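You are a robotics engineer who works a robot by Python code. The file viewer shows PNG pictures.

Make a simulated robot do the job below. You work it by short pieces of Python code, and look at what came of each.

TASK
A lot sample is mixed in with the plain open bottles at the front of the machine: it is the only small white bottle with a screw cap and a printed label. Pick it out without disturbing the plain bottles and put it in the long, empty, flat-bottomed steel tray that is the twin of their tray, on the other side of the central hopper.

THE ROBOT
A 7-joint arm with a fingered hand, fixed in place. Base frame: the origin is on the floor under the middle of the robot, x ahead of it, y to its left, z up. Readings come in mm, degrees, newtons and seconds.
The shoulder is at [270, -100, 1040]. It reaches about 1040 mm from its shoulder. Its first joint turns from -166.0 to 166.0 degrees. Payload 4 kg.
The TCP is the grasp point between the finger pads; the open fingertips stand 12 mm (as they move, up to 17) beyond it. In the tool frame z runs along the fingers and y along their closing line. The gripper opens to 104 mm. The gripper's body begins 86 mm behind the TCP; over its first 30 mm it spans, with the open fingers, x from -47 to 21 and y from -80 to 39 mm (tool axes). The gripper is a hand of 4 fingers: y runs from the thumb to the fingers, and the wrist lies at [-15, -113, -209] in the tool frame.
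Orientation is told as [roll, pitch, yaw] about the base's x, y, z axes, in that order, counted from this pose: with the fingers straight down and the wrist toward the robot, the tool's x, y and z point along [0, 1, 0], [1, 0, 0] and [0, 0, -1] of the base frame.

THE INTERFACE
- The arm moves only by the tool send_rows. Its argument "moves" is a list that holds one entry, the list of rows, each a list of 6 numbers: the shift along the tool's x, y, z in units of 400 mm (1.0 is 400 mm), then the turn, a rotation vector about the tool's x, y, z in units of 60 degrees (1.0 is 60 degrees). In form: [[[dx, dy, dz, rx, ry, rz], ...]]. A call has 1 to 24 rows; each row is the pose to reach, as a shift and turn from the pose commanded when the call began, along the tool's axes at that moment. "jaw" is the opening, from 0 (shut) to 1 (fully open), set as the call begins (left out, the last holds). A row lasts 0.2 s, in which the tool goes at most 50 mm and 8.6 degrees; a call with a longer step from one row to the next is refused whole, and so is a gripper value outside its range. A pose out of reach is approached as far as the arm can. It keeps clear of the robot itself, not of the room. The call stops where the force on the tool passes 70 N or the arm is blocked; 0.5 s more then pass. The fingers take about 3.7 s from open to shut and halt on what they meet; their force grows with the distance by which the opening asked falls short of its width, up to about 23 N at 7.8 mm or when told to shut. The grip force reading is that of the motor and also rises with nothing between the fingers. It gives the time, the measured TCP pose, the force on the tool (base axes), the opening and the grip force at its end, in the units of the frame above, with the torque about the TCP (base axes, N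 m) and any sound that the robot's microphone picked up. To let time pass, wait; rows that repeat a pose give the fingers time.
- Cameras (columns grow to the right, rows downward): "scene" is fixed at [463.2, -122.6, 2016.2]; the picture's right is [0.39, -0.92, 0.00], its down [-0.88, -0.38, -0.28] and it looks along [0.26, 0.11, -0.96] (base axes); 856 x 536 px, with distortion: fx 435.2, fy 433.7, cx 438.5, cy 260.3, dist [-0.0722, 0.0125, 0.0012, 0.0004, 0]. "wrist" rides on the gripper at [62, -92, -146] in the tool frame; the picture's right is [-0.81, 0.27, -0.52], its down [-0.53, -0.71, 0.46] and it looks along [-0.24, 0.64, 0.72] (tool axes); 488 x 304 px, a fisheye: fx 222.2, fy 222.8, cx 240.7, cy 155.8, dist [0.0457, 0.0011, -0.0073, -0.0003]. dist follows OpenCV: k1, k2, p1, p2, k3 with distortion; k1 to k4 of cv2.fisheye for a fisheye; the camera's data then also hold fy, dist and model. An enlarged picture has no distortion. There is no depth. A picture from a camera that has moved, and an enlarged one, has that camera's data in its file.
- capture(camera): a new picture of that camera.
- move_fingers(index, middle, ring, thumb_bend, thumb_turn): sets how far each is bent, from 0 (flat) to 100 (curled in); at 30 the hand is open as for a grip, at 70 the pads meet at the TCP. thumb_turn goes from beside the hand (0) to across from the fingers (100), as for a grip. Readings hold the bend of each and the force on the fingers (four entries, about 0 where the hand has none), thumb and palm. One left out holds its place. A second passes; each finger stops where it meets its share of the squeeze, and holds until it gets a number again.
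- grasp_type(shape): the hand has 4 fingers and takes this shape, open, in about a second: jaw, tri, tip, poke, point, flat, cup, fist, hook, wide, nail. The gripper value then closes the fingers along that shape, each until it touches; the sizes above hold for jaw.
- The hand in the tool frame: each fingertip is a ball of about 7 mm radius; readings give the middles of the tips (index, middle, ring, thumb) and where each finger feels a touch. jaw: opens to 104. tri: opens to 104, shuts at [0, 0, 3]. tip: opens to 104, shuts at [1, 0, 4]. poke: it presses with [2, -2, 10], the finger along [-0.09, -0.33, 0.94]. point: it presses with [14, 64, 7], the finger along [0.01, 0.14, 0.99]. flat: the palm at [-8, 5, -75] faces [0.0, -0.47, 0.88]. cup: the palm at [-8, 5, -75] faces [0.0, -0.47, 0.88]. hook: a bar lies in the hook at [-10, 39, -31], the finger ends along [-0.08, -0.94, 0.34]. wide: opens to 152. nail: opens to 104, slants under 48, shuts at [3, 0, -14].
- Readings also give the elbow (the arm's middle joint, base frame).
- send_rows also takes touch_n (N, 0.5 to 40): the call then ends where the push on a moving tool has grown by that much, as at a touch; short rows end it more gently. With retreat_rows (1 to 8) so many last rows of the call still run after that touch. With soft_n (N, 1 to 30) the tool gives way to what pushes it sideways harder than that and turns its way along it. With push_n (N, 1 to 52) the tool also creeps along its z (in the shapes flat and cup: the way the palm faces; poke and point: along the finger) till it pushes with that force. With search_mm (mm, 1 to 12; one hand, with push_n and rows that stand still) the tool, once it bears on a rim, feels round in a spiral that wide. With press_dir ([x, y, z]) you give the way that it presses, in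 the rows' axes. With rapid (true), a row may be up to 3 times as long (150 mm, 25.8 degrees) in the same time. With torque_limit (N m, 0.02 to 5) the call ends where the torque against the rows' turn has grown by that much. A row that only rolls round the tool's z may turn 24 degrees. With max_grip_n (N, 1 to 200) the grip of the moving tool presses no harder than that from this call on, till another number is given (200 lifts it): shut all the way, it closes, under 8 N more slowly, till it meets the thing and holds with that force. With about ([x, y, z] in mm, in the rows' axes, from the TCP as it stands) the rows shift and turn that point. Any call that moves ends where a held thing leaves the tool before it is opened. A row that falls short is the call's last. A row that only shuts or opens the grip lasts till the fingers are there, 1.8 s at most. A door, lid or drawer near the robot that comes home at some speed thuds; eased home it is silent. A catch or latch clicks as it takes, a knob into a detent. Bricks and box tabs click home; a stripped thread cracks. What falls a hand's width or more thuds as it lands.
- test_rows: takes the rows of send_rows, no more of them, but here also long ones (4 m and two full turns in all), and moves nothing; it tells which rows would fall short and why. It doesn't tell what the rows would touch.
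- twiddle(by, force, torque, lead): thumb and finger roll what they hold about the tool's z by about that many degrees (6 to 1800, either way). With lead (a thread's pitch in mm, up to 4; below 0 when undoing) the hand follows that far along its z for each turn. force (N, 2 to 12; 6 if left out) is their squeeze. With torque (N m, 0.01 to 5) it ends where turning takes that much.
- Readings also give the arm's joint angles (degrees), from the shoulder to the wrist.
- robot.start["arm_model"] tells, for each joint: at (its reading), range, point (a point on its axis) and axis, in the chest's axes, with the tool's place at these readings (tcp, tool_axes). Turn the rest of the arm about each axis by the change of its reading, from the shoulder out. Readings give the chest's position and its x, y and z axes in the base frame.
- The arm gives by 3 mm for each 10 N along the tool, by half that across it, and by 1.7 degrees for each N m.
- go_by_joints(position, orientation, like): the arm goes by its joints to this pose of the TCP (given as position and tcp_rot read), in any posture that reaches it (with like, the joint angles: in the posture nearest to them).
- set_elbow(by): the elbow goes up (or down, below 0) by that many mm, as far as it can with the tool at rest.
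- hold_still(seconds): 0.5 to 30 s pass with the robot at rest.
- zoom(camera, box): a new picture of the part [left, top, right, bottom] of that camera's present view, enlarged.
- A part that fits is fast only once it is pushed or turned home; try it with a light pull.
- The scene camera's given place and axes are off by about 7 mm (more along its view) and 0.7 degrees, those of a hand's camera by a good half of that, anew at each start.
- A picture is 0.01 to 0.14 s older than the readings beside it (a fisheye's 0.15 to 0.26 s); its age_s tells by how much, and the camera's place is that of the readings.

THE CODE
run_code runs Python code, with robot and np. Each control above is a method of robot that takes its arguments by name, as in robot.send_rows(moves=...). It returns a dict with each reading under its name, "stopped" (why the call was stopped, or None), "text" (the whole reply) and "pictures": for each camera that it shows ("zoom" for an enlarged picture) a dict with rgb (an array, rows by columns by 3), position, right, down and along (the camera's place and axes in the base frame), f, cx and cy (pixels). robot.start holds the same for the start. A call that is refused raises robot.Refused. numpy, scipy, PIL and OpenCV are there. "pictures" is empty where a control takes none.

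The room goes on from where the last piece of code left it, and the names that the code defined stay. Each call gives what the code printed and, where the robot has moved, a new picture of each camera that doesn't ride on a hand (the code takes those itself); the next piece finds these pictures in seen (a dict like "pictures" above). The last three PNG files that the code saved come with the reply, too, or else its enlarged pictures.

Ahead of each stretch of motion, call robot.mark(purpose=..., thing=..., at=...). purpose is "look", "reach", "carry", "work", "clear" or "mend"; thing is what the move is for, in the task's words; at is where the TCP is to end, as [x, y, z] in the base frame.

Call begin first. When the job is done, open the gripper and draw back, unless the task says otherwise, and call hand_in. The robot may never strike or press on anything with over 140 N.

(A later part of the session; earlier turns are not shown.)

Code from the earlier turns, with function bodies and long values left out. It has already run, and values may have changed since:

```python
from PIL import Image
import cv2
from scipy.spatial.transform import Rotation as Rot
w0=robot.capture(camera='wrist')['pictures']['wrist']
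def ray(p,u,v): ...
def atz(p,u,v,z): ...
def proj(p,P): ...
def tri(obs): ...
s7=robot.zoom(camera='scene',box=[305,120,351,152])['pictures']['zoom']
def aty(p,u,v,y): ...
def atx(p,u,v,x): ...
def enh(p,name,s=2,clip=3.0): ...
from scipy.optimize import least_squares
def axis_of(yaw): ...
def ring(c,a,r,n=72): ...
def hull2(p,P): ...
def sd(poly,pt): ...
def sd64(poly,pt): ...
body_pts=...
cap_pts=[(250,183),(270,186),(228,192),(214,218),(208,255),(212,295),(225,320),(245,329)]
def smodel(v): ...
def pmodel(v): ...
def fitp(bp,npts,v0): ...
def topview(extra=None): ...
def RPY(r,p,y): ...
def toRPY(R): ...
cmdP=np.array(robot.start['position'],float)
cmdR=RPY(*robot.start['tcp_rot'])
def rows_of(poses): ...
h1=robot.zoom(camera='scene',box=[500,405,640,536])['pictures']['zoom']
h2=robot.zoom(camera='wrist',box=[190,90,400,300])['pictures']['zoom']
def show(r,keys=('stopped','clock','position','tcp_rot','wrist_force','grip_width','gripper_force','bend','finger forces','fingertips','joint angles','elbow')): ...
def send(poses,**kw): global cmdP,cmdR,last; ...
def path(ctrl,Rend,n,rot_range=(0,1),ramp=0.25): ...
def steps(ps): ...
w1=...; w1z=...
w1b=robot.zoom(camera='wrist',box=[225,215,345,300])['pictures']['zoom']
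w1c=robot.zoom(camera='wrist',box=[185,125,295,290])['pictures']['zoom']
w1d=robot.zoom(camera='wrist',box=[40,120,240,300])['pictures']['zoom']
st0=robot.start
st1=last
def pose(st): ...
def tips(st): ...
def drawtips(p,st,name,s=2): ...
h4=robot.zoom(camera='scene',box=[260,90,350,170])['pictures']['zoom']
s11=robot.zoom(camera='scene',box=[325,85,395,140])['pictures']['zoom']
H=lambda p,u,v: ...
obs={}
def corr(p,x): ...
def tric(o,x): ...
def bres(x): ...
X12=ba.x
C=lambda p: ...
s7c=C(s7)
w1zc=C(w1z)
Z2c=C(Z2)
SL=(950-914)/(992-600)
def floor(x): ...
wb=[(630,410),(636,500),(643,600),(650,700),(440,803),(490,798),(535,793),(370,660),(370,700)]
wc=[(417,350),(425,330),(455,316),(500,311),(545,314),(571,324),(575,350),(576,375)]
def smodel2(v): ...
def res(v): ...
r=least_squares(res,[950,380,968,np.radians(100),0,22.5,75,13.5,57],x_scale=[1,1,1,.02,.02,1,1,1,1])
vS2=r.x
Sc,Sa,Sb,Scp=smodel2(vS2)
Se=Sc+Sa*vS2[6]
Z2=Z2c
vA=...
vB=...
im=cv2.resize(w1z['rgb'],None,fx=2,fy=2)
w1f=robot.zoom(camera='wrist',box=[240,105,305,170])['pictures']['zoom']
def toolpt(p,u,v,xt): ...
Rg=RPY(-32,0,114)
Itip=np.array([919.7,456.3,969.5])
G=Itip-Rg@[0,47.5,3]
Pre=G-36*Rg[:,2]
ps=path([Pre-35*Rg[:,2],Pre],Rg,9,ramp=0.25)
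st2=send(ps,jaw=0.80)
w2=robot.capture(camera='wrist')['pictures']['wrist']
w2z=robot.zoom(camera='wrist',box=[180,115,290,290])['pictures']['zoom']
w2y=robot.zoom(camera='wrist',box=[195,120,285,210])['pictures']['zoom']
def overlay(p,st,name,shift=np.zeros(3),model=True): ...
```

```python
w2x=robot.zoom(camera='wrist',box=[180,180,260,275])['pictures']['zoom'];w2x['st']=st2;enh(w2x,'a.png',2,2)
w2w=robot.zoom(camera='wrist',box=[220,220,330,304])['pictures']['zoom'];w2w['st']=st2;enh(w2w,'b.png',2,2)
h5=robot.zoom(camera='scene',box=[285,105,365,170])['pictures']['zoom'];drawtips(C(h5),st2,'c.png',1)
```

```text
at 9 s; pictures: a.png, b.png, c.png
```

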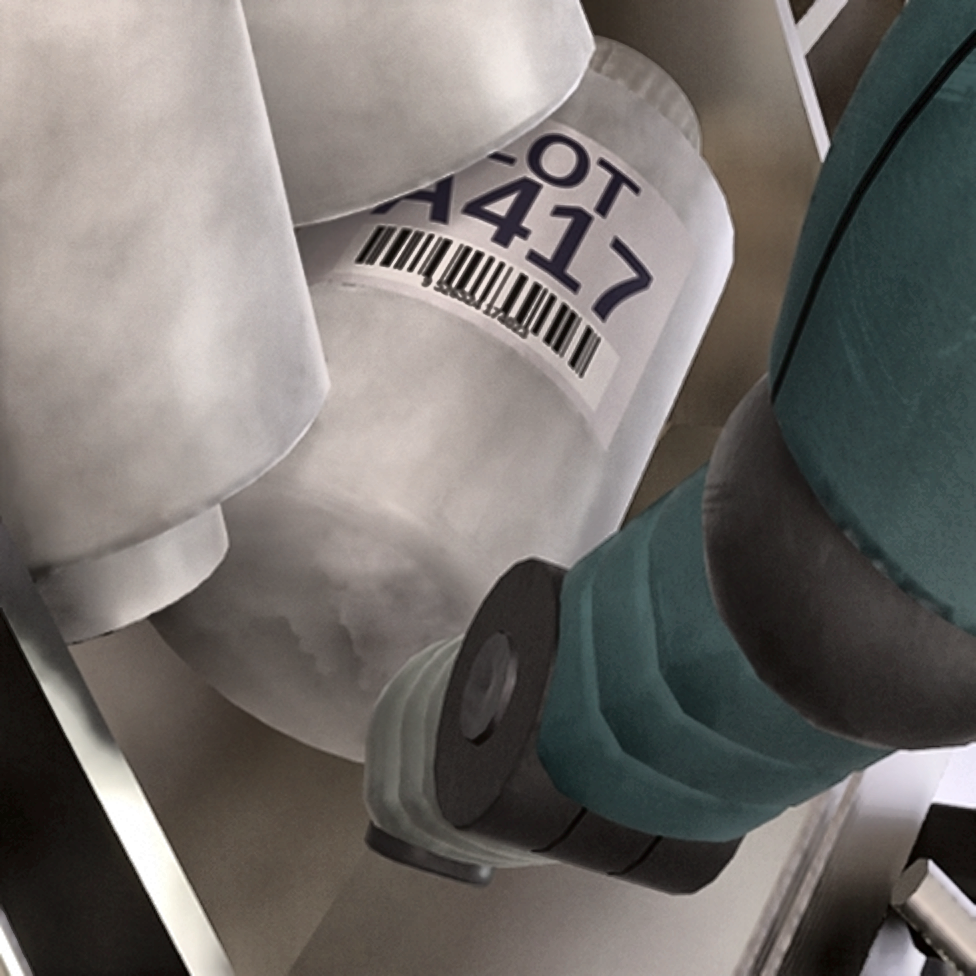

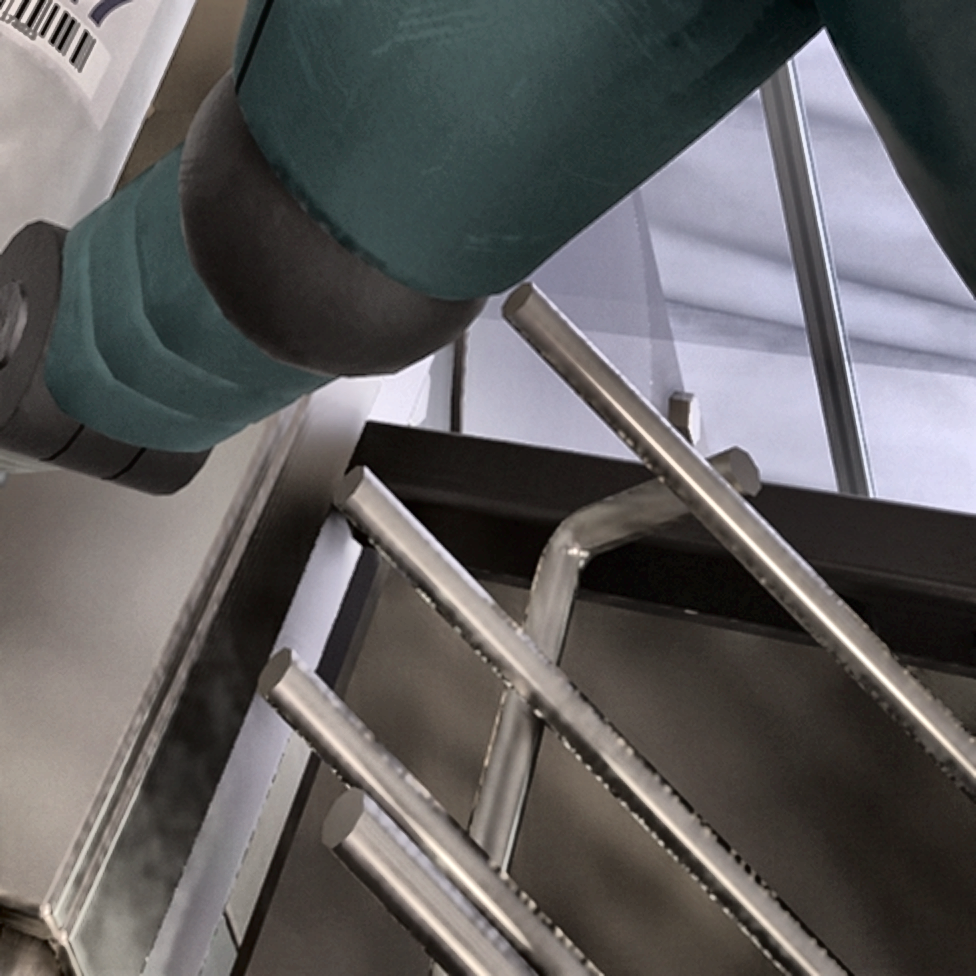

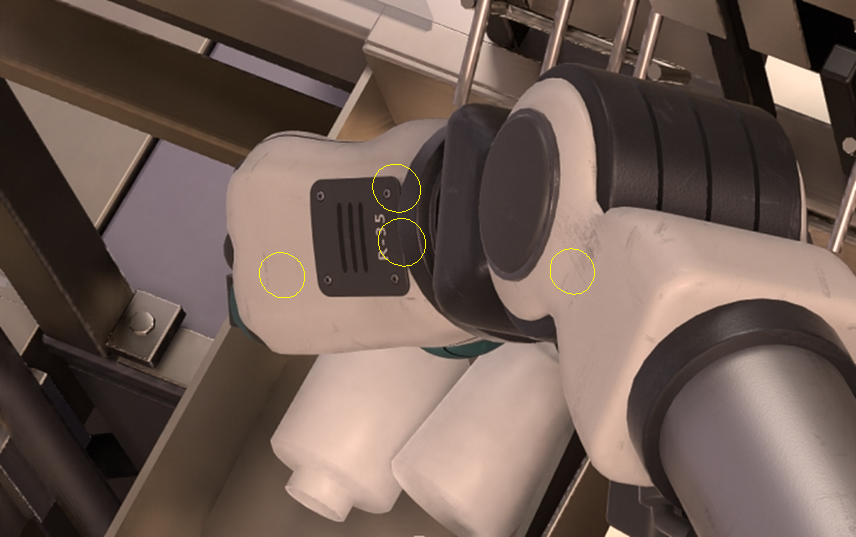

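```python
for k,o in {'L label tr':H(w2x,691,232),'L label br':H(w2x,607,448),'L 7 tr':H(w2x,654,277),'L T tr':H(w2x,641,188),'L bar tr':H(w2x,602,338),'L bar br':H(w2x,584,378),'L rod3':H(w2w,276,672),'L rod4':H(w2w,342,817),'L bin near':H(w2,168,118),'L midrail':H(w2y,567,222)}.items(): obs[k]=obs[k][:2]+[o]
obs['L rod1']=[H(w2w,517,300),H(s11,271,622)];obs['L rod2']=[H(w2w,348,485),H(s11,447,673)]
obs['L stub1']=[H(w2w,745,470),H(s11,290,378)]
tipobs=[(H(w1f,204,708),st1,0),(H(w1c,328,830),st1,3),(H(h2,226,256),st0,0),(H(h2,276,287),st0,1),(H(h2,98,712),st0,3),(H(h1,808,128),st0,0),(H(h1,672,632),st0,3),(H(h4,1092,790),st1,3),(H(w2y,598,435),st2,0),(H(w2x,457,758),st2,3)]
screws=[(H(h1,917,467),(h5,328,280)),(H(h1,1031,519),(h5,320,196)),(H(h1,909,611),(h5,394,279)),(H(h1,1028,665),(h5,387,193))]
sts=[st0,st1,st2]
def posec(st,x):
    P,R=pose(st);i=[k for k,s in enumerate(sts) if s is st]
    i=i[0] if i else 2
    e=x[12+6*i:18+6*i];return P+e[:3],Rot.from_rotvec(np.radians(e[3:])).as_matrix()@R
def corr(p,x):
    q=dict(p)
    if 'st' in p:
        P,R=pose(p['st']);P2,R2=posec(p['st'],x)
        q['position']=P2+R2@(R.T@(p['position']-P)+x[6:9]);dR=R2@Rot.from_rotvec(np.radians(x[9:12])).as_matrix()@R.T
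    else:
        q['position']=p['position']+x[:3];dR=Rot.from_rotvec(np.radians(x[3:6])).as_matrix()
    for k in('right','down','along'): q[k]=dR@p[k]
    return q
def bres(x):
    out=[];cache={}
    def cc(p):
        if id(p) not in cache: cache[id(p)]=corr(p,x)
        return cache[id(p)]
    for k,o in obs.items():
        oc=[(cc(p),u,v) for p,u,v in o];X,_=tri(oc)
        for p,u,v in oc:
            oo,d=ray(p,u,v);e=(X-oo)-d*(d@(X-oo));out+=list(e/(2 if 'midrail' in k else 0.7 if 'L ' not in k else 0.3))
    for a,b in screws:
        rs=[]
        for (p,u,v),st in ((a,st0),(b,st2)):
            P,R=posec(st,x);oo,d=ray(cc(p),u,v);rs.append((R.T@(oo-P),R.T@d))
        n=np.cross(rs[0][1],rs[1][1]);out.append((rs[0][0]-rs[1][0])@n/np.linalg.norm(n)/0.7)
    for (p,u,v),st,i in tipobs:
        P,R=posec(st,x);X=P+R@st['fingertips'][i];oo,d=ray(cc(p),u,v);e=(X-oo)-d*(d@(X-oo));out+=list(e/1.0)
    out+=list(x[:3]/7)+list(x[3:6]/.5)+list(x[6:9]/3)+list(x[9:12]/.3)
    for i in range(3): out+=list(x[12+6*i:15+6*i]/1.0)+list(x[15+6*i:18+6*i]/0.2)
    return np.array(out)
ba=least_squares(bres,np.r_[X12[:12],np.zeros(18)],loss='soft_l1');X12=ba.x
print(np.round(X12,2).tolist(),ba.cost)
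for k,o in obs.items():
    X,e=tric(o,X12);print(k,X,np.array(e))
print(ba.fun[-30-30:-30].reshape(-1,3))
for w in (w0,w1,w2):
    P,R=pose(w['st']);print(R.T@(w['position']-P))
s7c=C(s7);w1zc=C(w1z);w2xc=C(w2x);w2yc=C(w2y)
xb=[(732,258),(700,345),(660,440),(625,522),(155,622),(190,665),(250,712),(310,745),(360,762)]
xc=[(600,38),(630,46),(660,65),(685,92),(700,125)]
def res(v):
    c,a,b,cp=smodel2(v);out=[]
    for p,bp,cq,s,wt in ((s7c,body_pts+[(318,149)],cap_pts,1,1),(w1zc,wb+[(628,403)],wc,2,2),(w2xc,xb,xc,2,1.5)):
        hb=hull2(p,b);hc=hull2(p,cp)
        out+=[wt*sd64(hb,(np.array(q,float)-(s-1)/2)/s) for q in bp]+[wt*sd64(hc,(np.array(q,float)-(s-1)/2)/s) for q in cq]
    return out+[0.05*(v[8]-58)]
r=least_squares(res,vS2,x_scale=[1,1,1,.02,.02,1,1,1,1]);vS2=r.x
print(r.x,np.degrees(r.x[3:5]),np.array(r.fun))
Sc,Sa,Sb,Scp=smodel2(vS2);Se=Sc+Sa*vS2[6];print(Sc,Se)
def line_plane(p,a,b):
    o,d1=ray(p,*a);_,d2=ray(p,*b);n=np.cross(d1,d2);n/=np.linalg.norm(n);return n,n@o
pl=[line_plane(w1zc,(200,86),(400,160.5)),line_plane(s7c,(243,0),(0,441)),line_plane(w2yc,(399/2,0),(640/2,838/2))]
for x in (880,920,960):
    A=np.array([n[1:] for n,_ in pl]);b=np.array([c-n[0]*x for n,c in pl]);s=np.linalg.lstsq(A,b,rcond=None)[0];print('wall',x,s,A@s-b)
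P2,R2=posec(st2,X12);print(P2,P2+np.array(st2['fingertips'])@R2.T)
```

```text
[-14.05, -0.68, 1.48, -0.35, -0.15, -0.11, 0.29, 3.35, 0.23, -0.24, -0.22, -0.4, -0.03, 0.11, 0.25, 0.02, 0.22, 0.12, 0.65, 0.59, -3.85, 0.18, -0.07, 0.08, -0.42, -0.76, 0.97, 0.08, -0.06, -0.05] 47.619562545224
near left top [ 599.3 -227.9  982. ] [0.4 0.4]
near right top [ 600.1 -364.1  980.5] [0.9 0.9]
pin end [ 559.2 -317.3  917.7] [0.2 0.2]
near left bottom [ 599.7 -225.9  910.1] [0. 0.]
near right bottom [ 599.6 -365.1  908.5] [0.5 0.5]
bin near left [789.8 -85.8 982.9] [0.1 0.1]
bin near right [ 790.4 -220.1  980.8] [0.2 0.2]
bin far right [1001.2 -220.9  982.8] [1. 1.]
knob [ 765.3 -152.3  914.4] [0.4 0.4]
R rod1 [ 969.3 -266.1 1032.1] [0.3 0.3]
R rod2 [ 981.  -284.2 1014.2] [0.4 0.4]
R rod3 [ 980.5 -306.3 1015.5] [0.4 0.4]
R rod4 [ 969.2 -324.1 1032.2] [0.5 0.5]
R flap br [ 996.1 -355.2 1120.4] [1. 1.]
R flap tr [ 996.  -356.1 1209.5] [0.1 0.1]
R flap bl [ 997.1 -225.8 1084.2] [0.3 0.3]
R bar r [ 996.5 -360.4 1219.8] [0.5 0.5]
R knob [ 991.7 -290.8 1221.4] [0.1 0.1]
R bolt [1283.3 -440.   948. ] [0.7 0.7]
R far left top [1000.9 -234.2  978.9] [0.7 0.7]
R far right top [ 999.2 -372.5  979.8] [0.8 0.8]
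R far left floor [ 994.  -237.2  946.8] [1.8 1.8]
R far right floor [ 996.8 -370.2  944.4] [0.3 0.3]
L label tr [939.7 429.8 985.5] [0.7 0.7 1.3]
L label br [945.4 402.4 986.8] [0.  0.  0.1]
L 7 tr [937.8 420.2 985.4] [0.1 0.1 0. ]
L T tr [930.7 426.4 982.9] [0.1 0.1 0.1]
L bar tr [937.5 408.9 985.2] [0.1 0.1 0.1]
L bar br [938.5 404.1 985.4] [0.1 0.  0.1]
L corner floor [993.5 466.6 946.6] [0.1 0.1]
L rod3 [ 978.4  365.9 1016.1] [0.1 0.2 0.2]
L rod4 [ 967.5  348.  1032.4] [0.2 0.2 0.3]
L stub [ 993.2  343.3 1051.7] [0.2 0.2]
L flange [1012.7  347.9  994.8] [0.1 0.1]
L flap a [ 993.3  337.2 1086.1] [0. 0.]
L flap b [ 993.6  311.7 1085.9] [0. 0.]
L flap c [ 993.8  357.6 1105.7] [0.2 0.2]
L flap d [ 993.6  336.9 1122. ] [0.2 0.2]
L floor bolt [1041.1  733.9  578. ] [0. 0.]
L bin near [789.7 329.8 980.4] [0.5 0.2 0.3]
L wall end [993.9 467.9 982.6] [0.1 0.1]
L plate bolt [1096.7  681.7  953.1] [0. 0.]
L midrail [950.1 736.6 854.5] [0.5 0.3 0.2]
L rod1 [ 967.3  405.8 1032.6] [0. 0.]
L rod2 [ 978.6  388.  1015.8] [0. 0.]
L stub1 [ 992.7  410.6 1052.4] [0.1 0.1]
[[ 0.6  0.2  0.9]
 [-0.3 -0.3 -0.2]
 [-0.   0.6 -0.3]
 [ 0.3  1.1 -0.2]
 [ 0.5  2.5 -0.9]
 [-0.5  0.8 -0.3]
 [ 0.5  0.3 -0.1]
 [ 0.6 -1.1 -0.3]
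 [ 2.   0.3  2. ]
 [ 2.   0.8  2.9]]
[  59.4  -92.8 -147. ]
[  61.2  -93.5 -147. ]
[  64.6  -92.3 -146.9]
[948.9 379.4 965.9   1.7  -0.1  22.4  74.9  13.6  59.2] [99.3 -3.4] [ 1.2  0.1  0.   0.9  0.4 -1.1 -0.2 -0.8 -0.4  1.5 -2.2 -0.5  0.3  0.7
 -0.1 -0.9 -0.3  0.8  1.3  0.5 -1.7  0.4  1.1  1.4  1.8  1.6  1.1  1.1
  1.2  0.6 -0.4  0.5  0.9 -1.1 -0.3  1.  -0.3  0.1  0.7  1.1 -0.6 -1.7
 -2.2  1.1 -0.3 -0.4 -1.5 -1.8  1.6 -0.7 -1.  -0.9 -0.3  0.1]
[948.9 379.4 965.9] [936.8 453.2 961.4]
wall 880 [463.8 982.9] [0.1 0.1 0. ]
wall 920 [464.7 982.9] [-0.1 -0.1 -0. ]
wall 960 [465.5 982.9] [-0.2 -0.2 -0. ]
[ 919.2  402.6 1005.3] [[ 900.9  447.7 1001.9]
 [ 905.3  391.  1050.1]
 [ 915.1  393.8 1064.8]
 [ 940.3  358.8 1002.5]]
at 9 s; pictures: none, as the robot has not moved
```

```python
Rs=[];Ts=[]
for w in (w0,w1,w2):
    P,R=pose(w['st']);M=R.T@np.stack([w['right'],w['down'],w['along']],1);Rs.append(M);Ts.append(R.T@(w['position']-P))
Rm=Rot.from_matrix(Rs).mean().as_matrix();Tm=np.mean(Ts,0)
for M in Rs: print(np.round(np.degrees(Rot.from_matrix(M@Rm.T).as_rotvec()),2).tolist())
for w in (w2,w2z,w2y,w2x,w2w,w1,w1z,w1b,w1f): print(w['position'],end=' ')
def corr(p,x):
    q=dict(p)
    if 'st' in p:
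        P2,R2=posec(p['st'],x)
        q['position']=P2+R2@(Tm+x[6:9]);M=R2@Rot.from_rotvec(np.radians(x[9:12])).as_matrix()@Rm
        q['right'],q['down'],q['along']=M.T
    else:
        q['position']=p['position']+x[:3];dR=Rot.from_rotvec(np.radians(x[3:6])).as_matrix()
        for k in('right','down','along'): q[k]=dR@p[k]
    return q
ba=least_squares(bres,np.r_[X12[:12],np.zeros(18)],loss='soft_l1');X12=ba.x
print();print(np.round(X12,2).tolist(),ba.cost)
for k,o in obs.items():
    X,e=tric(o,X12);print(k,X,np.array(e))
print(ba.fun[-30-30:-30].reshape(-1,3))
s7c=C(s7);w1zc=C(w1z);w2xc=C(w2x);w2yc=C(w2y)
r=least_squares(res,vS2,x_scale=[1,1,1,.02,.02,1,1,1,1]);vS2=r.x
print(r.x,np.degrees(r.x[3:5]))
Sc,Sa,Sb,Scp=smodel2(vS2);Se=Sc+Sa*vS2[6];print(Sc,Se)
pl=[line_plane(w1zc,(200,86),(400,160.5)),line_plane(s7c,(243,0),(0,441)),line_plane(w2yc,(399/2,0),(640/2,838/2))]
for x in (880,920,960):
    A=np.array([n[1:] for n,_ in pl]);b=np.array([c-n[0]*x for n,c in pl]);s=np.linalg.lstsq(A,b,rcond=None)[0];print('wall',x,s,A@s-b)
P2,R2=posec(st2,X12);print(P2,P2+np.array(st2['fingertips'])@R2.T,cmdP)
```

```text
[-0.06, -0.04, 0.06]
[0.08, 0.03, -0.15]
[-0.02, 0.01, 0.09]
[ 836.3  264.8 1094.4] [ 836.3  264.8 1094.4] [ 836.3  264.8 1094.4] [ 836.3  264.8 1094.4] [ 836.3  264.8 1094.4] [ 750.   358.  1203.9] [ 750.   358.  1203.9] [ 750.   358.  1203.9] [ 750.   358.  1203.9] 
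[-10.72, -3.64, 3.23, -0.11, 0.01, -0.23, -0.29, 2.92, 0.18, -0.41, -0.1, -0.22, 0.01, 0.14, 0.12, -0.0, 0.03, 0.09, 2.01, 0.49, -2.01, 0.06, -0.02, 0.18, -1.25, -0.6, 1.03, 0.05, -0.01, -0.12] 37.162137193010466
near left top [ 599.1 -226.5  984.8] [0.2 0.2]
near right top [ 599.6 -362.2  982.9] [0.6 0.6]
pin end [ 558.6 -315.2  921.6] [0. 0.]
near left bottom [ 599.3 -224.4  913.9] [0.1 0.1]
near right bottom [ 598.8 -362.8  912.3] [0.8 0.8]
bin near left [789.4 -85.2 986.7] [0.1 0.1]
bin near right [ 789.6 -219.1  984.3] [0.3 0.3]
bin far right [ 998.8 -220.3  987.6] [1.1 1.1]
knob [ 764.6 -151.4  918.6] [0.5 0.5]
R rod1 [ 967.2 -265.4 1036.2] [0.3 0.3]
R rod2 [ 978.7 -283.4 1018.5] [0.4 0.4]
R rod3 [ 978.1 -305.4 1019.7] [0.4 0.4]
R rod4 [ 966.9 -323.2 1036.2] [0.5 0.5]
R flap br [ 993.8 -354.4 1123.9] [0.9 0.9]
R flap tr [ 994.  -355.6 1212.5] [0. 0.]
R flap bl [ 995.1 -225.4 1088.2] [0.2 0.2]
R bar r [ 994.5 -359.9 1222.8] [0.6 0.6]
R knob [ 989.9 -290.6 1224.6] [0.2 0.2]
R bolt [1276.2 -438.1  954.9] [0.2 0.2]
R far left top [ 998.4 -233.6  983.8] [0.6 0.6]
R far right top [ 996.3 -371.1  984.4] [0.7 0.7]
R far left floor [ 991.5 -236.4  951.9] [1.6 1.6]
R far right floor [ 993.7 -368.7  949.3] [0.1 0.1]
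L label tr [941.6 430.4 987.5] [0.7 0.7 1.3]
L label br [947.2 403.  988.8] [0.  0.1 0.1]
L 7 tr [939.6 420.9 987.5] [0.1 0.1 0. ]
L T tr [932.6 427.  984.9] [0.1 0.1 0.1]
L bar tr [939.3 409.5 987.2] [0.1 0.1 0.1]
L bar br [940.3 404.7 987.4] [0.1 0.1 0.1]
L corner floor [995.2 467.1 949.2] [0.1 0.1]
L rod3 [ 980.1  366.3 1017.9] [0.1 0.1 0.2]
L rod4 [ 969.2  348.3 1034.2] [0.1 0.2 0.2]
L stub [ 995.   343.4 1053.4] [0.2 0.2]
L flange [1014.4  348.2  996.6] [0. 0.]
L flap a [ 995.2  337.2 1087.9] [0. 0.]
L flap b [ 995.5  311.7 1087.5] [0.1 0.1]
L flap c [ 995.8  357.5 1107.5] [0.2 0.2]
L flap d [ 995.6  336.7 1123.7] [0.2 0.2]
L floor bolt [1034.1  723.9  601.3] [0. 0.]
L bin near [791.2 330.8 982.4] [0.6 0.3 0.4]
L wall end [995.7 468.3 985. ] [0.1 0.1]
L plate bolt [1098.6  681.6  956.7] [0. 0.]
L midrail [952.7 738.7 856.8] [1.1 0.3 0.8]
L rod1 [ 969.3  406.1 1034.5] [0. 0.]
L rod2 [ 980.4  388.4 1017.6] [0. 0.]
L stub1 [ 994.8  411.  1054.2] [0.1 0.1]
[[ 0.1 -0.   0.1]
 [-0.4 -0.8 -0.3]
 [-0.2 -1.1  0.2]
 [ 0.1 -0.5  0.4]
 [ 0.8  0.7 -0.1]
 [-0.9  0.5 -0.2]
 [ 0.3  0.  -0. ]
 [ 0.2 -1.5 -0.7]
 [-0.6  0.1 -0.3]
 [-0.2  0.8  0.5]]
[950.6 380.  967.7   1.7  -0.1  22.4  74.9  13.6  59.3] [99.2 -3.2]
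[950.6 380.  967.7] [938.7 453.9 963.5]
wall 880 [464.6 985.1] [0. 0. 0.]
wall 920 [465.4 985. ] [-0.1 -0.1 -0. ]
wall 960 [466.3 984.9] [-0.2 -0.2 -0. ]
[ 918.4  402.8 1005.3] [[ 900.1  447.9 1002. ]
 [ 904.5  391.2 1050.1]
 [ 914.3  393.9 1064.9]
 [ 939.4  358.9 1002.6]] [ 920.1  404.5 1002.6]
at 9 s; pictures: none, as the robot has not moved
```

```python
def toolpt(p,u,v,xt):
    P,R=posec(p['st'],X12);o,d=ray(C(p),u,v);o=R.T@(o-P);d=R.T@d;return o+d*(xt-o[0])/d[0]
for xt in (7,8,9,10): print(xt,'index PIP',toolpt(w2y,748/2,145/2,xt+2),'DIP',toolpt(w2y,618/2,297/2,xt),'thumb IP',toolpt(w2x,490/2,686/2,xt+1), '| open: PIP',toolpt(w1f,347/2,435/2,xt+2),'DIP',toolpt(w1f,200/2,575/2,xt),'IP',toolpt(w1c,355/2,722/2,xt+1))
w1dc=C(w1d);s11c=C(s11)
pl=[line_plane(s7c,(830,142),(640,530)),line_plane(w2xc,(65/2,640/2),(230/2,975/2))]
for x in (920,960):
    A=np.array([n[1:] for n,_ in pl]);b=np.array([c-n[0]*x for n,c in pl]);print('right wall',x,np.linalg.solve(A,b),[(c-n[0]*x-n[2]*985)/n[1] for n,c in pl])
```

```text
7 index PIP [  9.   53.6 -29.4] DIP [ 7.  52.1 -8.2] thumb IP [  8.  -49.9 -16.2] | open: PIP [  9.   54.5 -28.1] DIP [ 7.  58.8 -7.9] IP [  8.  -52.2 -14.2]
8 index PIP [ 10.   50.8 -31.7] DIP [  8.   49.5 -10.8] thumb IP [  9.  -50.6 -18.6] | open: PIP [ 10.   51.7 -30.4] DIP [  8.   56.  -10.4] IP [  9.  -52.9 -16.7]
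9 index PIP [ 11.   48.1 -33.9] DIP [  9.   46.9 -13.3] thumb IP [ 10.  -51.4 -21.1] | open: PIP [ 11.   49.  -32.7] DIP [  9.   53.3 -13. ] IP [ 10.  -53.6 -19.2]
10 index PIP [ 12.   45.4 -36.1] DIP [ 10.   44.3 -15.9] thumb IP [ 11.  -52.1 -23.5] | open: PIP [ 12.   46.2 -34.9] DIP [ 10.   50.6 -15.5] IP [ 11.  -54.3 -21.7]
right wall 920 [348.2 978.7] [np.float64(345.3984128423171), np.float64(344.07496080308215)]
right wall 960 [349.3 980. ] [np.float64(347.12717225180995), np.float64(346.0838171458183)]
at 9 s; pictures: none, as the robot has not moved
```

```python
Gc=cmdP+np.array([22.4,9.6,-34.0])
robot.mark(purpose='reach',thing='lot sample bottle',at=[float(k) for k in Gc])
st3=send(path([Gc],Rg,9,ramp=0.15),touch_n=3.0)
def look(st,names=('a.png','b.png')):
    a=robot.zoom(camera='wrist',box=[185,115,295,290])['pictures']['zoom'];a['st']=st
    b=robot.zoom(camera='wrist',box=[210,120,290,200])['pictures']['zoom'];b['st']=st
    return a,b
def overlay(p,st,name,model=True):
    pc=C(p);P,R=posec(st,X12)
    im=cv2.resize(p['rgb'],None,fx=2,fy=2,interpolation=cv2.INTER_CUBIC)
    for T in (P+np.array(st['fingertips'])@R.T)[[0,3]]:
        d=T-pc['position'];d/=np.linalg.norm(d)
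        cv2.polylines(im,[(proj(pc,ring(T,d,7.0))*2+.5).astype(np.int32)],True,(255,255,0),1)
    if model:
        for q in proj(pc,np.vstack([Sb,Scp]))*2+.5: cv2.circle(im,tuple(int(k) for k in q),1,(0,255,0),-1)
        cv2.polylines(im,[(proj(pc,[[880,464.6,985.1],[960,466.3,984.9]])*2+.5).astype(np.int32)],False,(255,0,0),1)
    Image.fromarray(im).save(name)
w3a,w3b=look(st3);overlay(w3a,st3,'a.png');overlay(w3b,st3,'b.png');enh(w3a,'c.png',2,2)
P,R=posec(st3,X12);print(P+np.array(st3['fingertips'])@R.T)
```

```text
clock: 11.7
position: [941.7, 414.8, 970.8]
tcp_rot: [-32.1, 0.1, 114.1]
wrist_force: [-0.2, -1.2, 0.2]
ft_torque: [0.01, -0.01, 0.05]
grip_width: 84.6
gripper_force: 0.1
shape: tip
bend: [38.0, 93.0, 95.0, 38.0, 98.0]
finger forces: [2.1, 0.1, 0.1, 0.1, 0.1, 0.1]
fingertips: [[-0.3, 47.1, 5.1], [-9.1, -4.9, -47.2], [-25.5, -6.4, -54.3], [0.3, -48.7, 3.0]]
touch: [[-4.5, 51.9, 10.1], -, -, -]
joint angles: [-13.5, 58.3, 39.0, 58.6, 5.2, 37.0, -101.7]
elbow: [632.2, 11.1, 1235.6]
joints allow a turn about the tool's z of: [200.0, -30.0]
chest position: [271.5, -0.5, 1038.4]
chest axes: [[1.0, 0.0, -0.002], [0.0, 1.0, 0.0001], [0.002, -0.0001, 1.0]]
[[ 924.   458.4  967.6]
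 [ 926.5  402.7 1016.6]
 [ 936.4  405.4 1031.4]
 [ 961.5  370.2  969.2]]
at 12 s; pictures: scene, a.png, b.png, c.png
```

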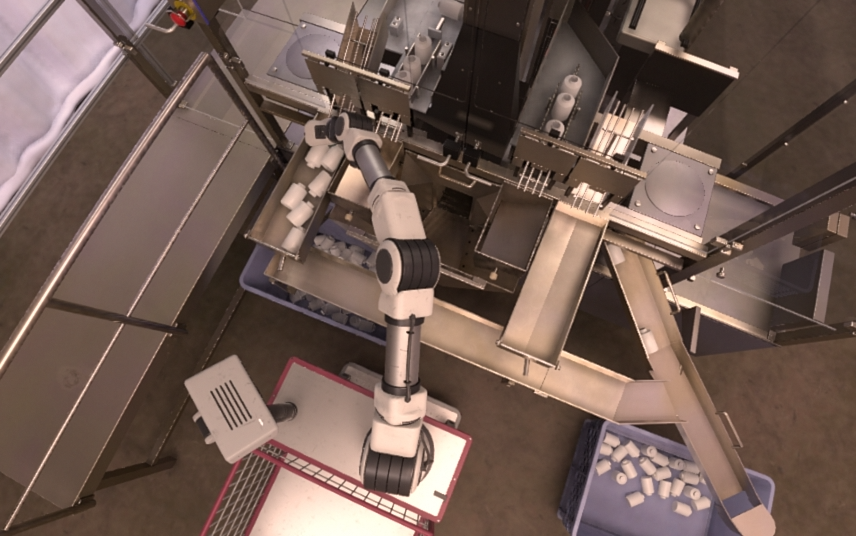

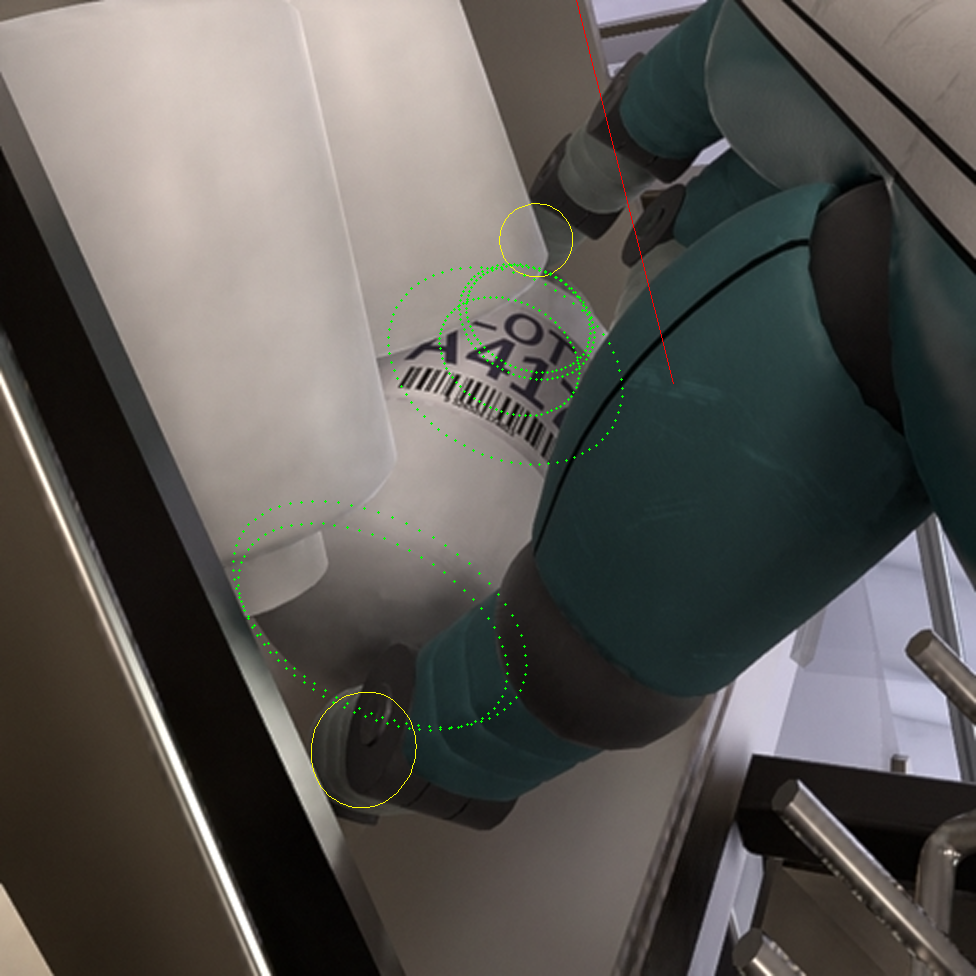

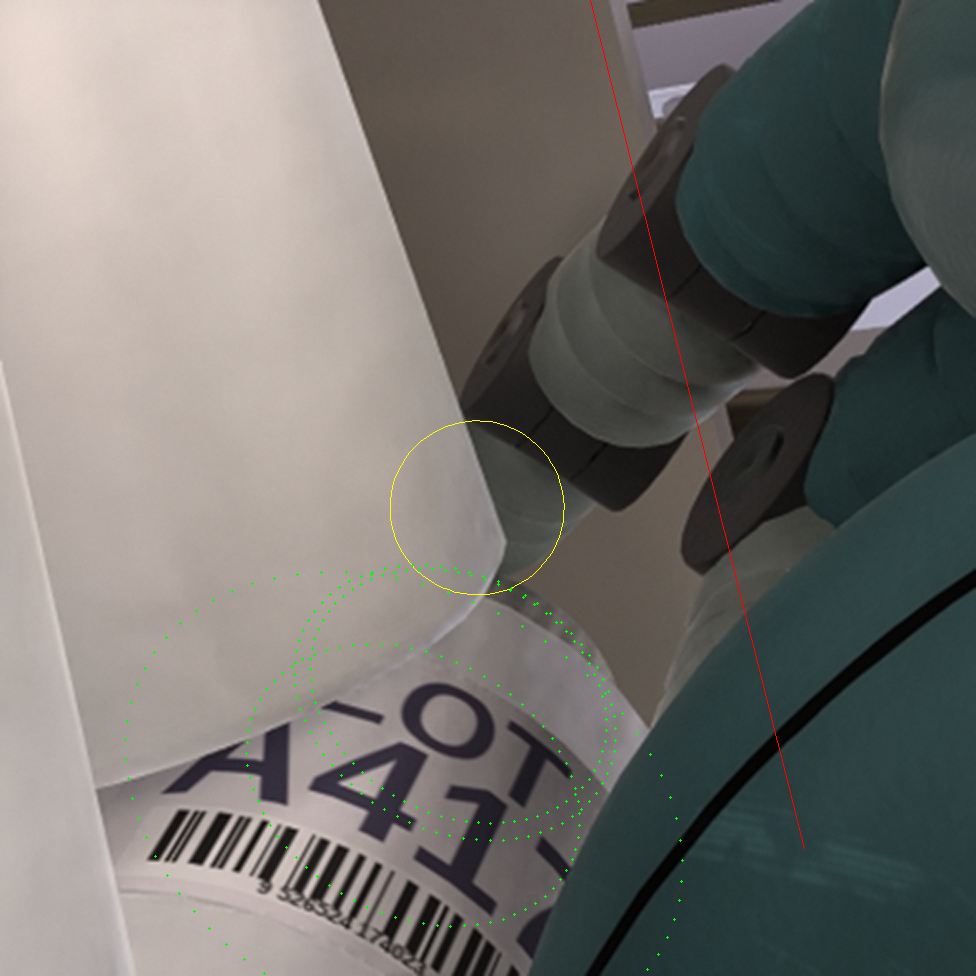

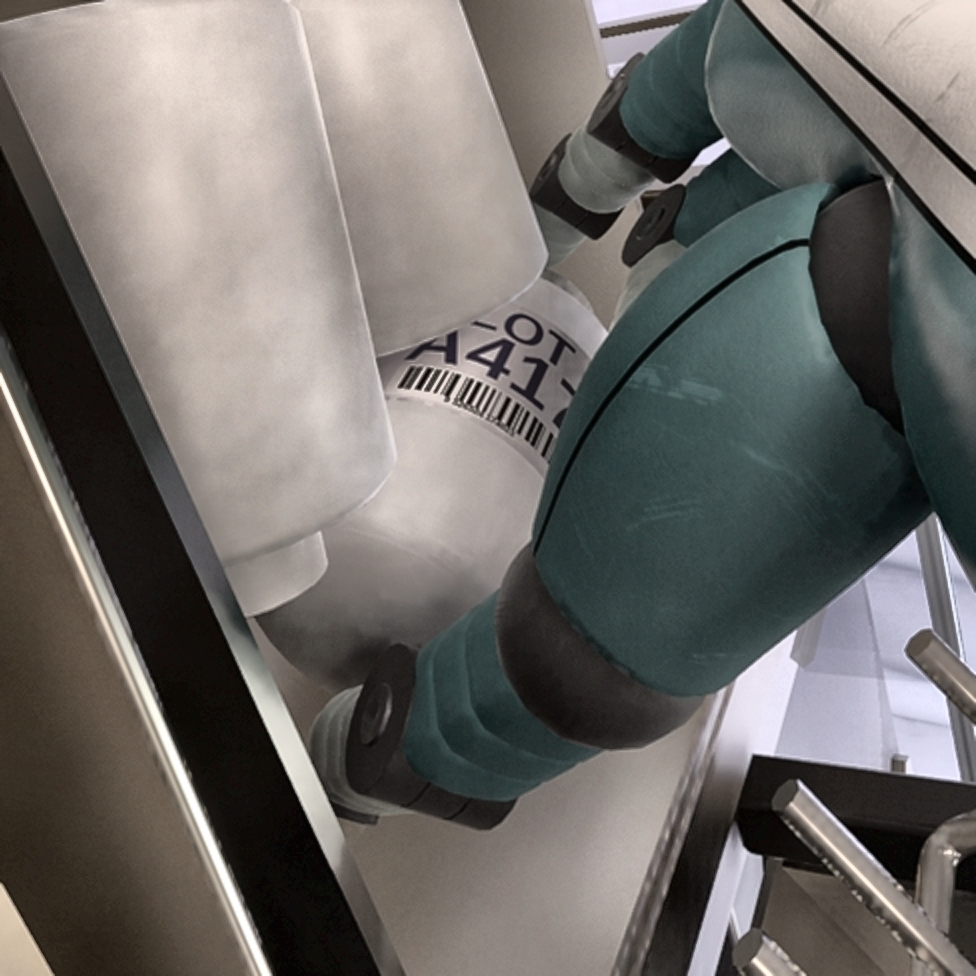

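```python
st4=send([(cmdP,cmdR)]*2,jaw=0.0,max_grip_n=7)
w4a,w4b=look(st4);overlay(w4a,st4,'a.png');overlay(w4b,st4,'b.png')
P,R=posec(st4,X12);print(P+np.array(st4['fingertips'])@R.T)
print(st4.get('touch'))
```

```text
clock: 17.4
position: [940.8, 415.1, 970.0]
tcp_rot: [-32.1, 0.1, 114.0]
wrist_force: [-0.2, 0.1, -0.5]
mean force: [-0.12, 0.05, -0.13]
ft_torque: [-0.02, 0.0, 0.02]
grip_width: 72.5
gripper_force: 6.8
shape: tip
bend: [42.0, 100.0, 100.0, 42.0, 100.0]
finger forces: [6.4, 0.1, 0.0, 0.1, 6.4, 0.0]
fingertips: [[-0.3, 43.2, 4.2], [-9.1, -2.8, -59.1], [-25.1, -4.0, -65.7], [1.0, -43.6, 3.2]]
touch: [[1.2, 38.8, 1.4], -, -, [-0.4, -38.4, 3.7]]
joint angles: [-13.6, 58.3, 39.0, 58.6, 5.2, 36.9, -101.6]
elbow: [629.9, 13.1, 1235.3]
joints allow a turn about the tool's z of: [200.0, -30.0]
chest position: [271.5, -0.3, 1038.4]
chest axes: [[1.0, 0.0, -0.002], [0.0, 1.0, -0.0001], [0.002, 0.0001, 1.0]]
[[ 924.3  455.   967.6]
 [ 919.   402.4 1025.9]
 [ 928.6  405.4 1040. ]
 [ 958.   375.   967.8]]
[[1.2, 38.8, 1.4], None, None, [-0.4, -38.4, 3.7]]
at 18 s; pictures: scene, a.png, b.png
```

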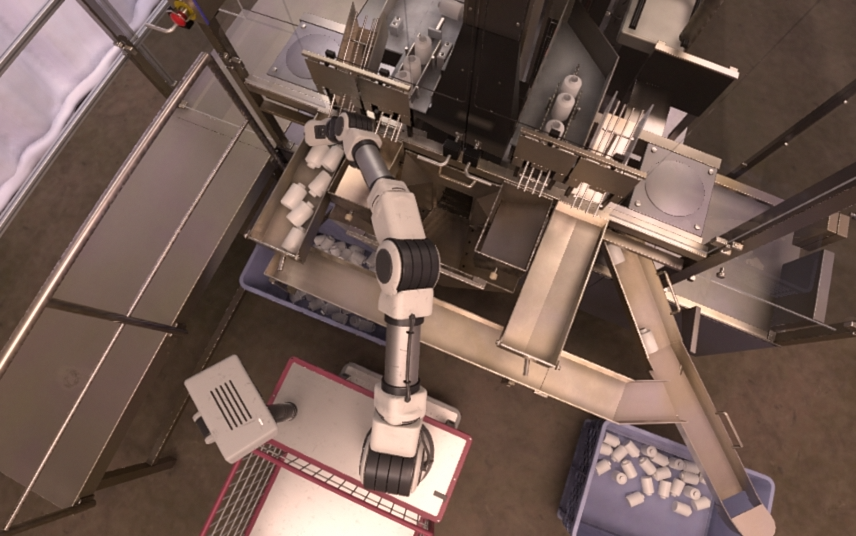

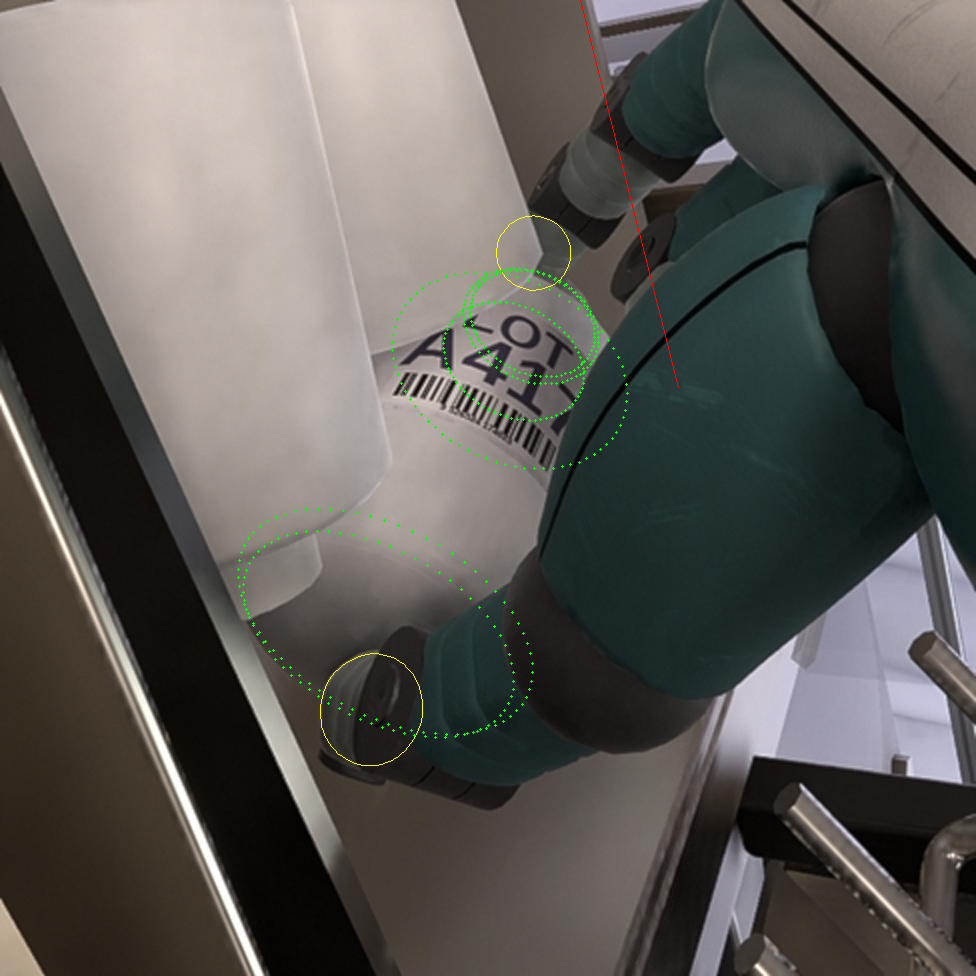

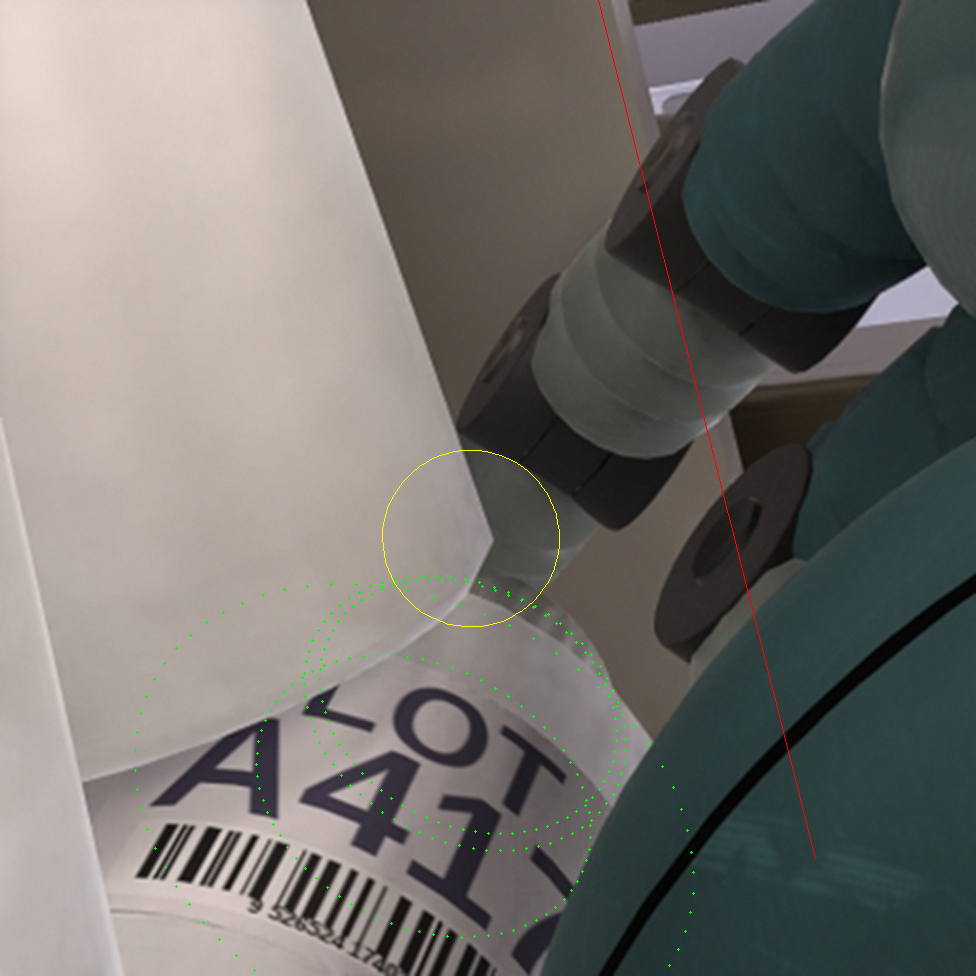

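```python
robot.mark(purpose='carry',thing='lot sample bottle',at=[780,-299,955])
st5=send(path([cmdP+[1,0,26],cmdP+[0,0,55],cmdP+[-60,-12,95]],Rg,11,ramp=0.35))
w5a,w5b=look(st5);overlay(w5a,st5,'a.png',False);enh(w5b,'b.png',2,2)
w5=robot.capture(camera='wrist')['pictures']['wrist'];enh(w5,'c.png',2,0)
```

```text
clock: 20.0
position: [881.6, 402.6, 1064.8]
tcp_rot: [-32.1, 0.1, 114.0]
wrist_force: [-0.2, 0.1, 0.0]
ft_torque: [0.0, -0.02, -0.01]
grip_width: 72.0
gripper_force: 7.1
shape: tip
bend: [42.0, 100.0, 100.0, 42.0, 100.0]
finger forces: [6.0, 0.0, 0.1, 0.0, 6.0, 0.0]
fingertips: [[-0.3, 43.2, 4.2], [-9.1, -2.8, -59.1], [-25.1, -4.0, -65.7], [1.0, -43.6, 3.2]]
touch: [[1.0, 38.8, 1.3], -, -, [-0.4, -39.1, 4.2]]
joint angles: [-10.6, 45.4, 41.0, 69.8, 7.0, 36.9, -96.6]
elbow: [584.9, -16.4, 1318.1]
joints allow a turn about the tool's z of: [220.0, -60.0]
chest position: [271.4, -0.4, 1038.4]
chest axes: [[1.0, 0.0, -0.0019], [0.0, 1.0, 0.0], [0.0019, 0.0, 1.0]]
at 21 s; pictures: scene, a.png, b.png, c.png
```

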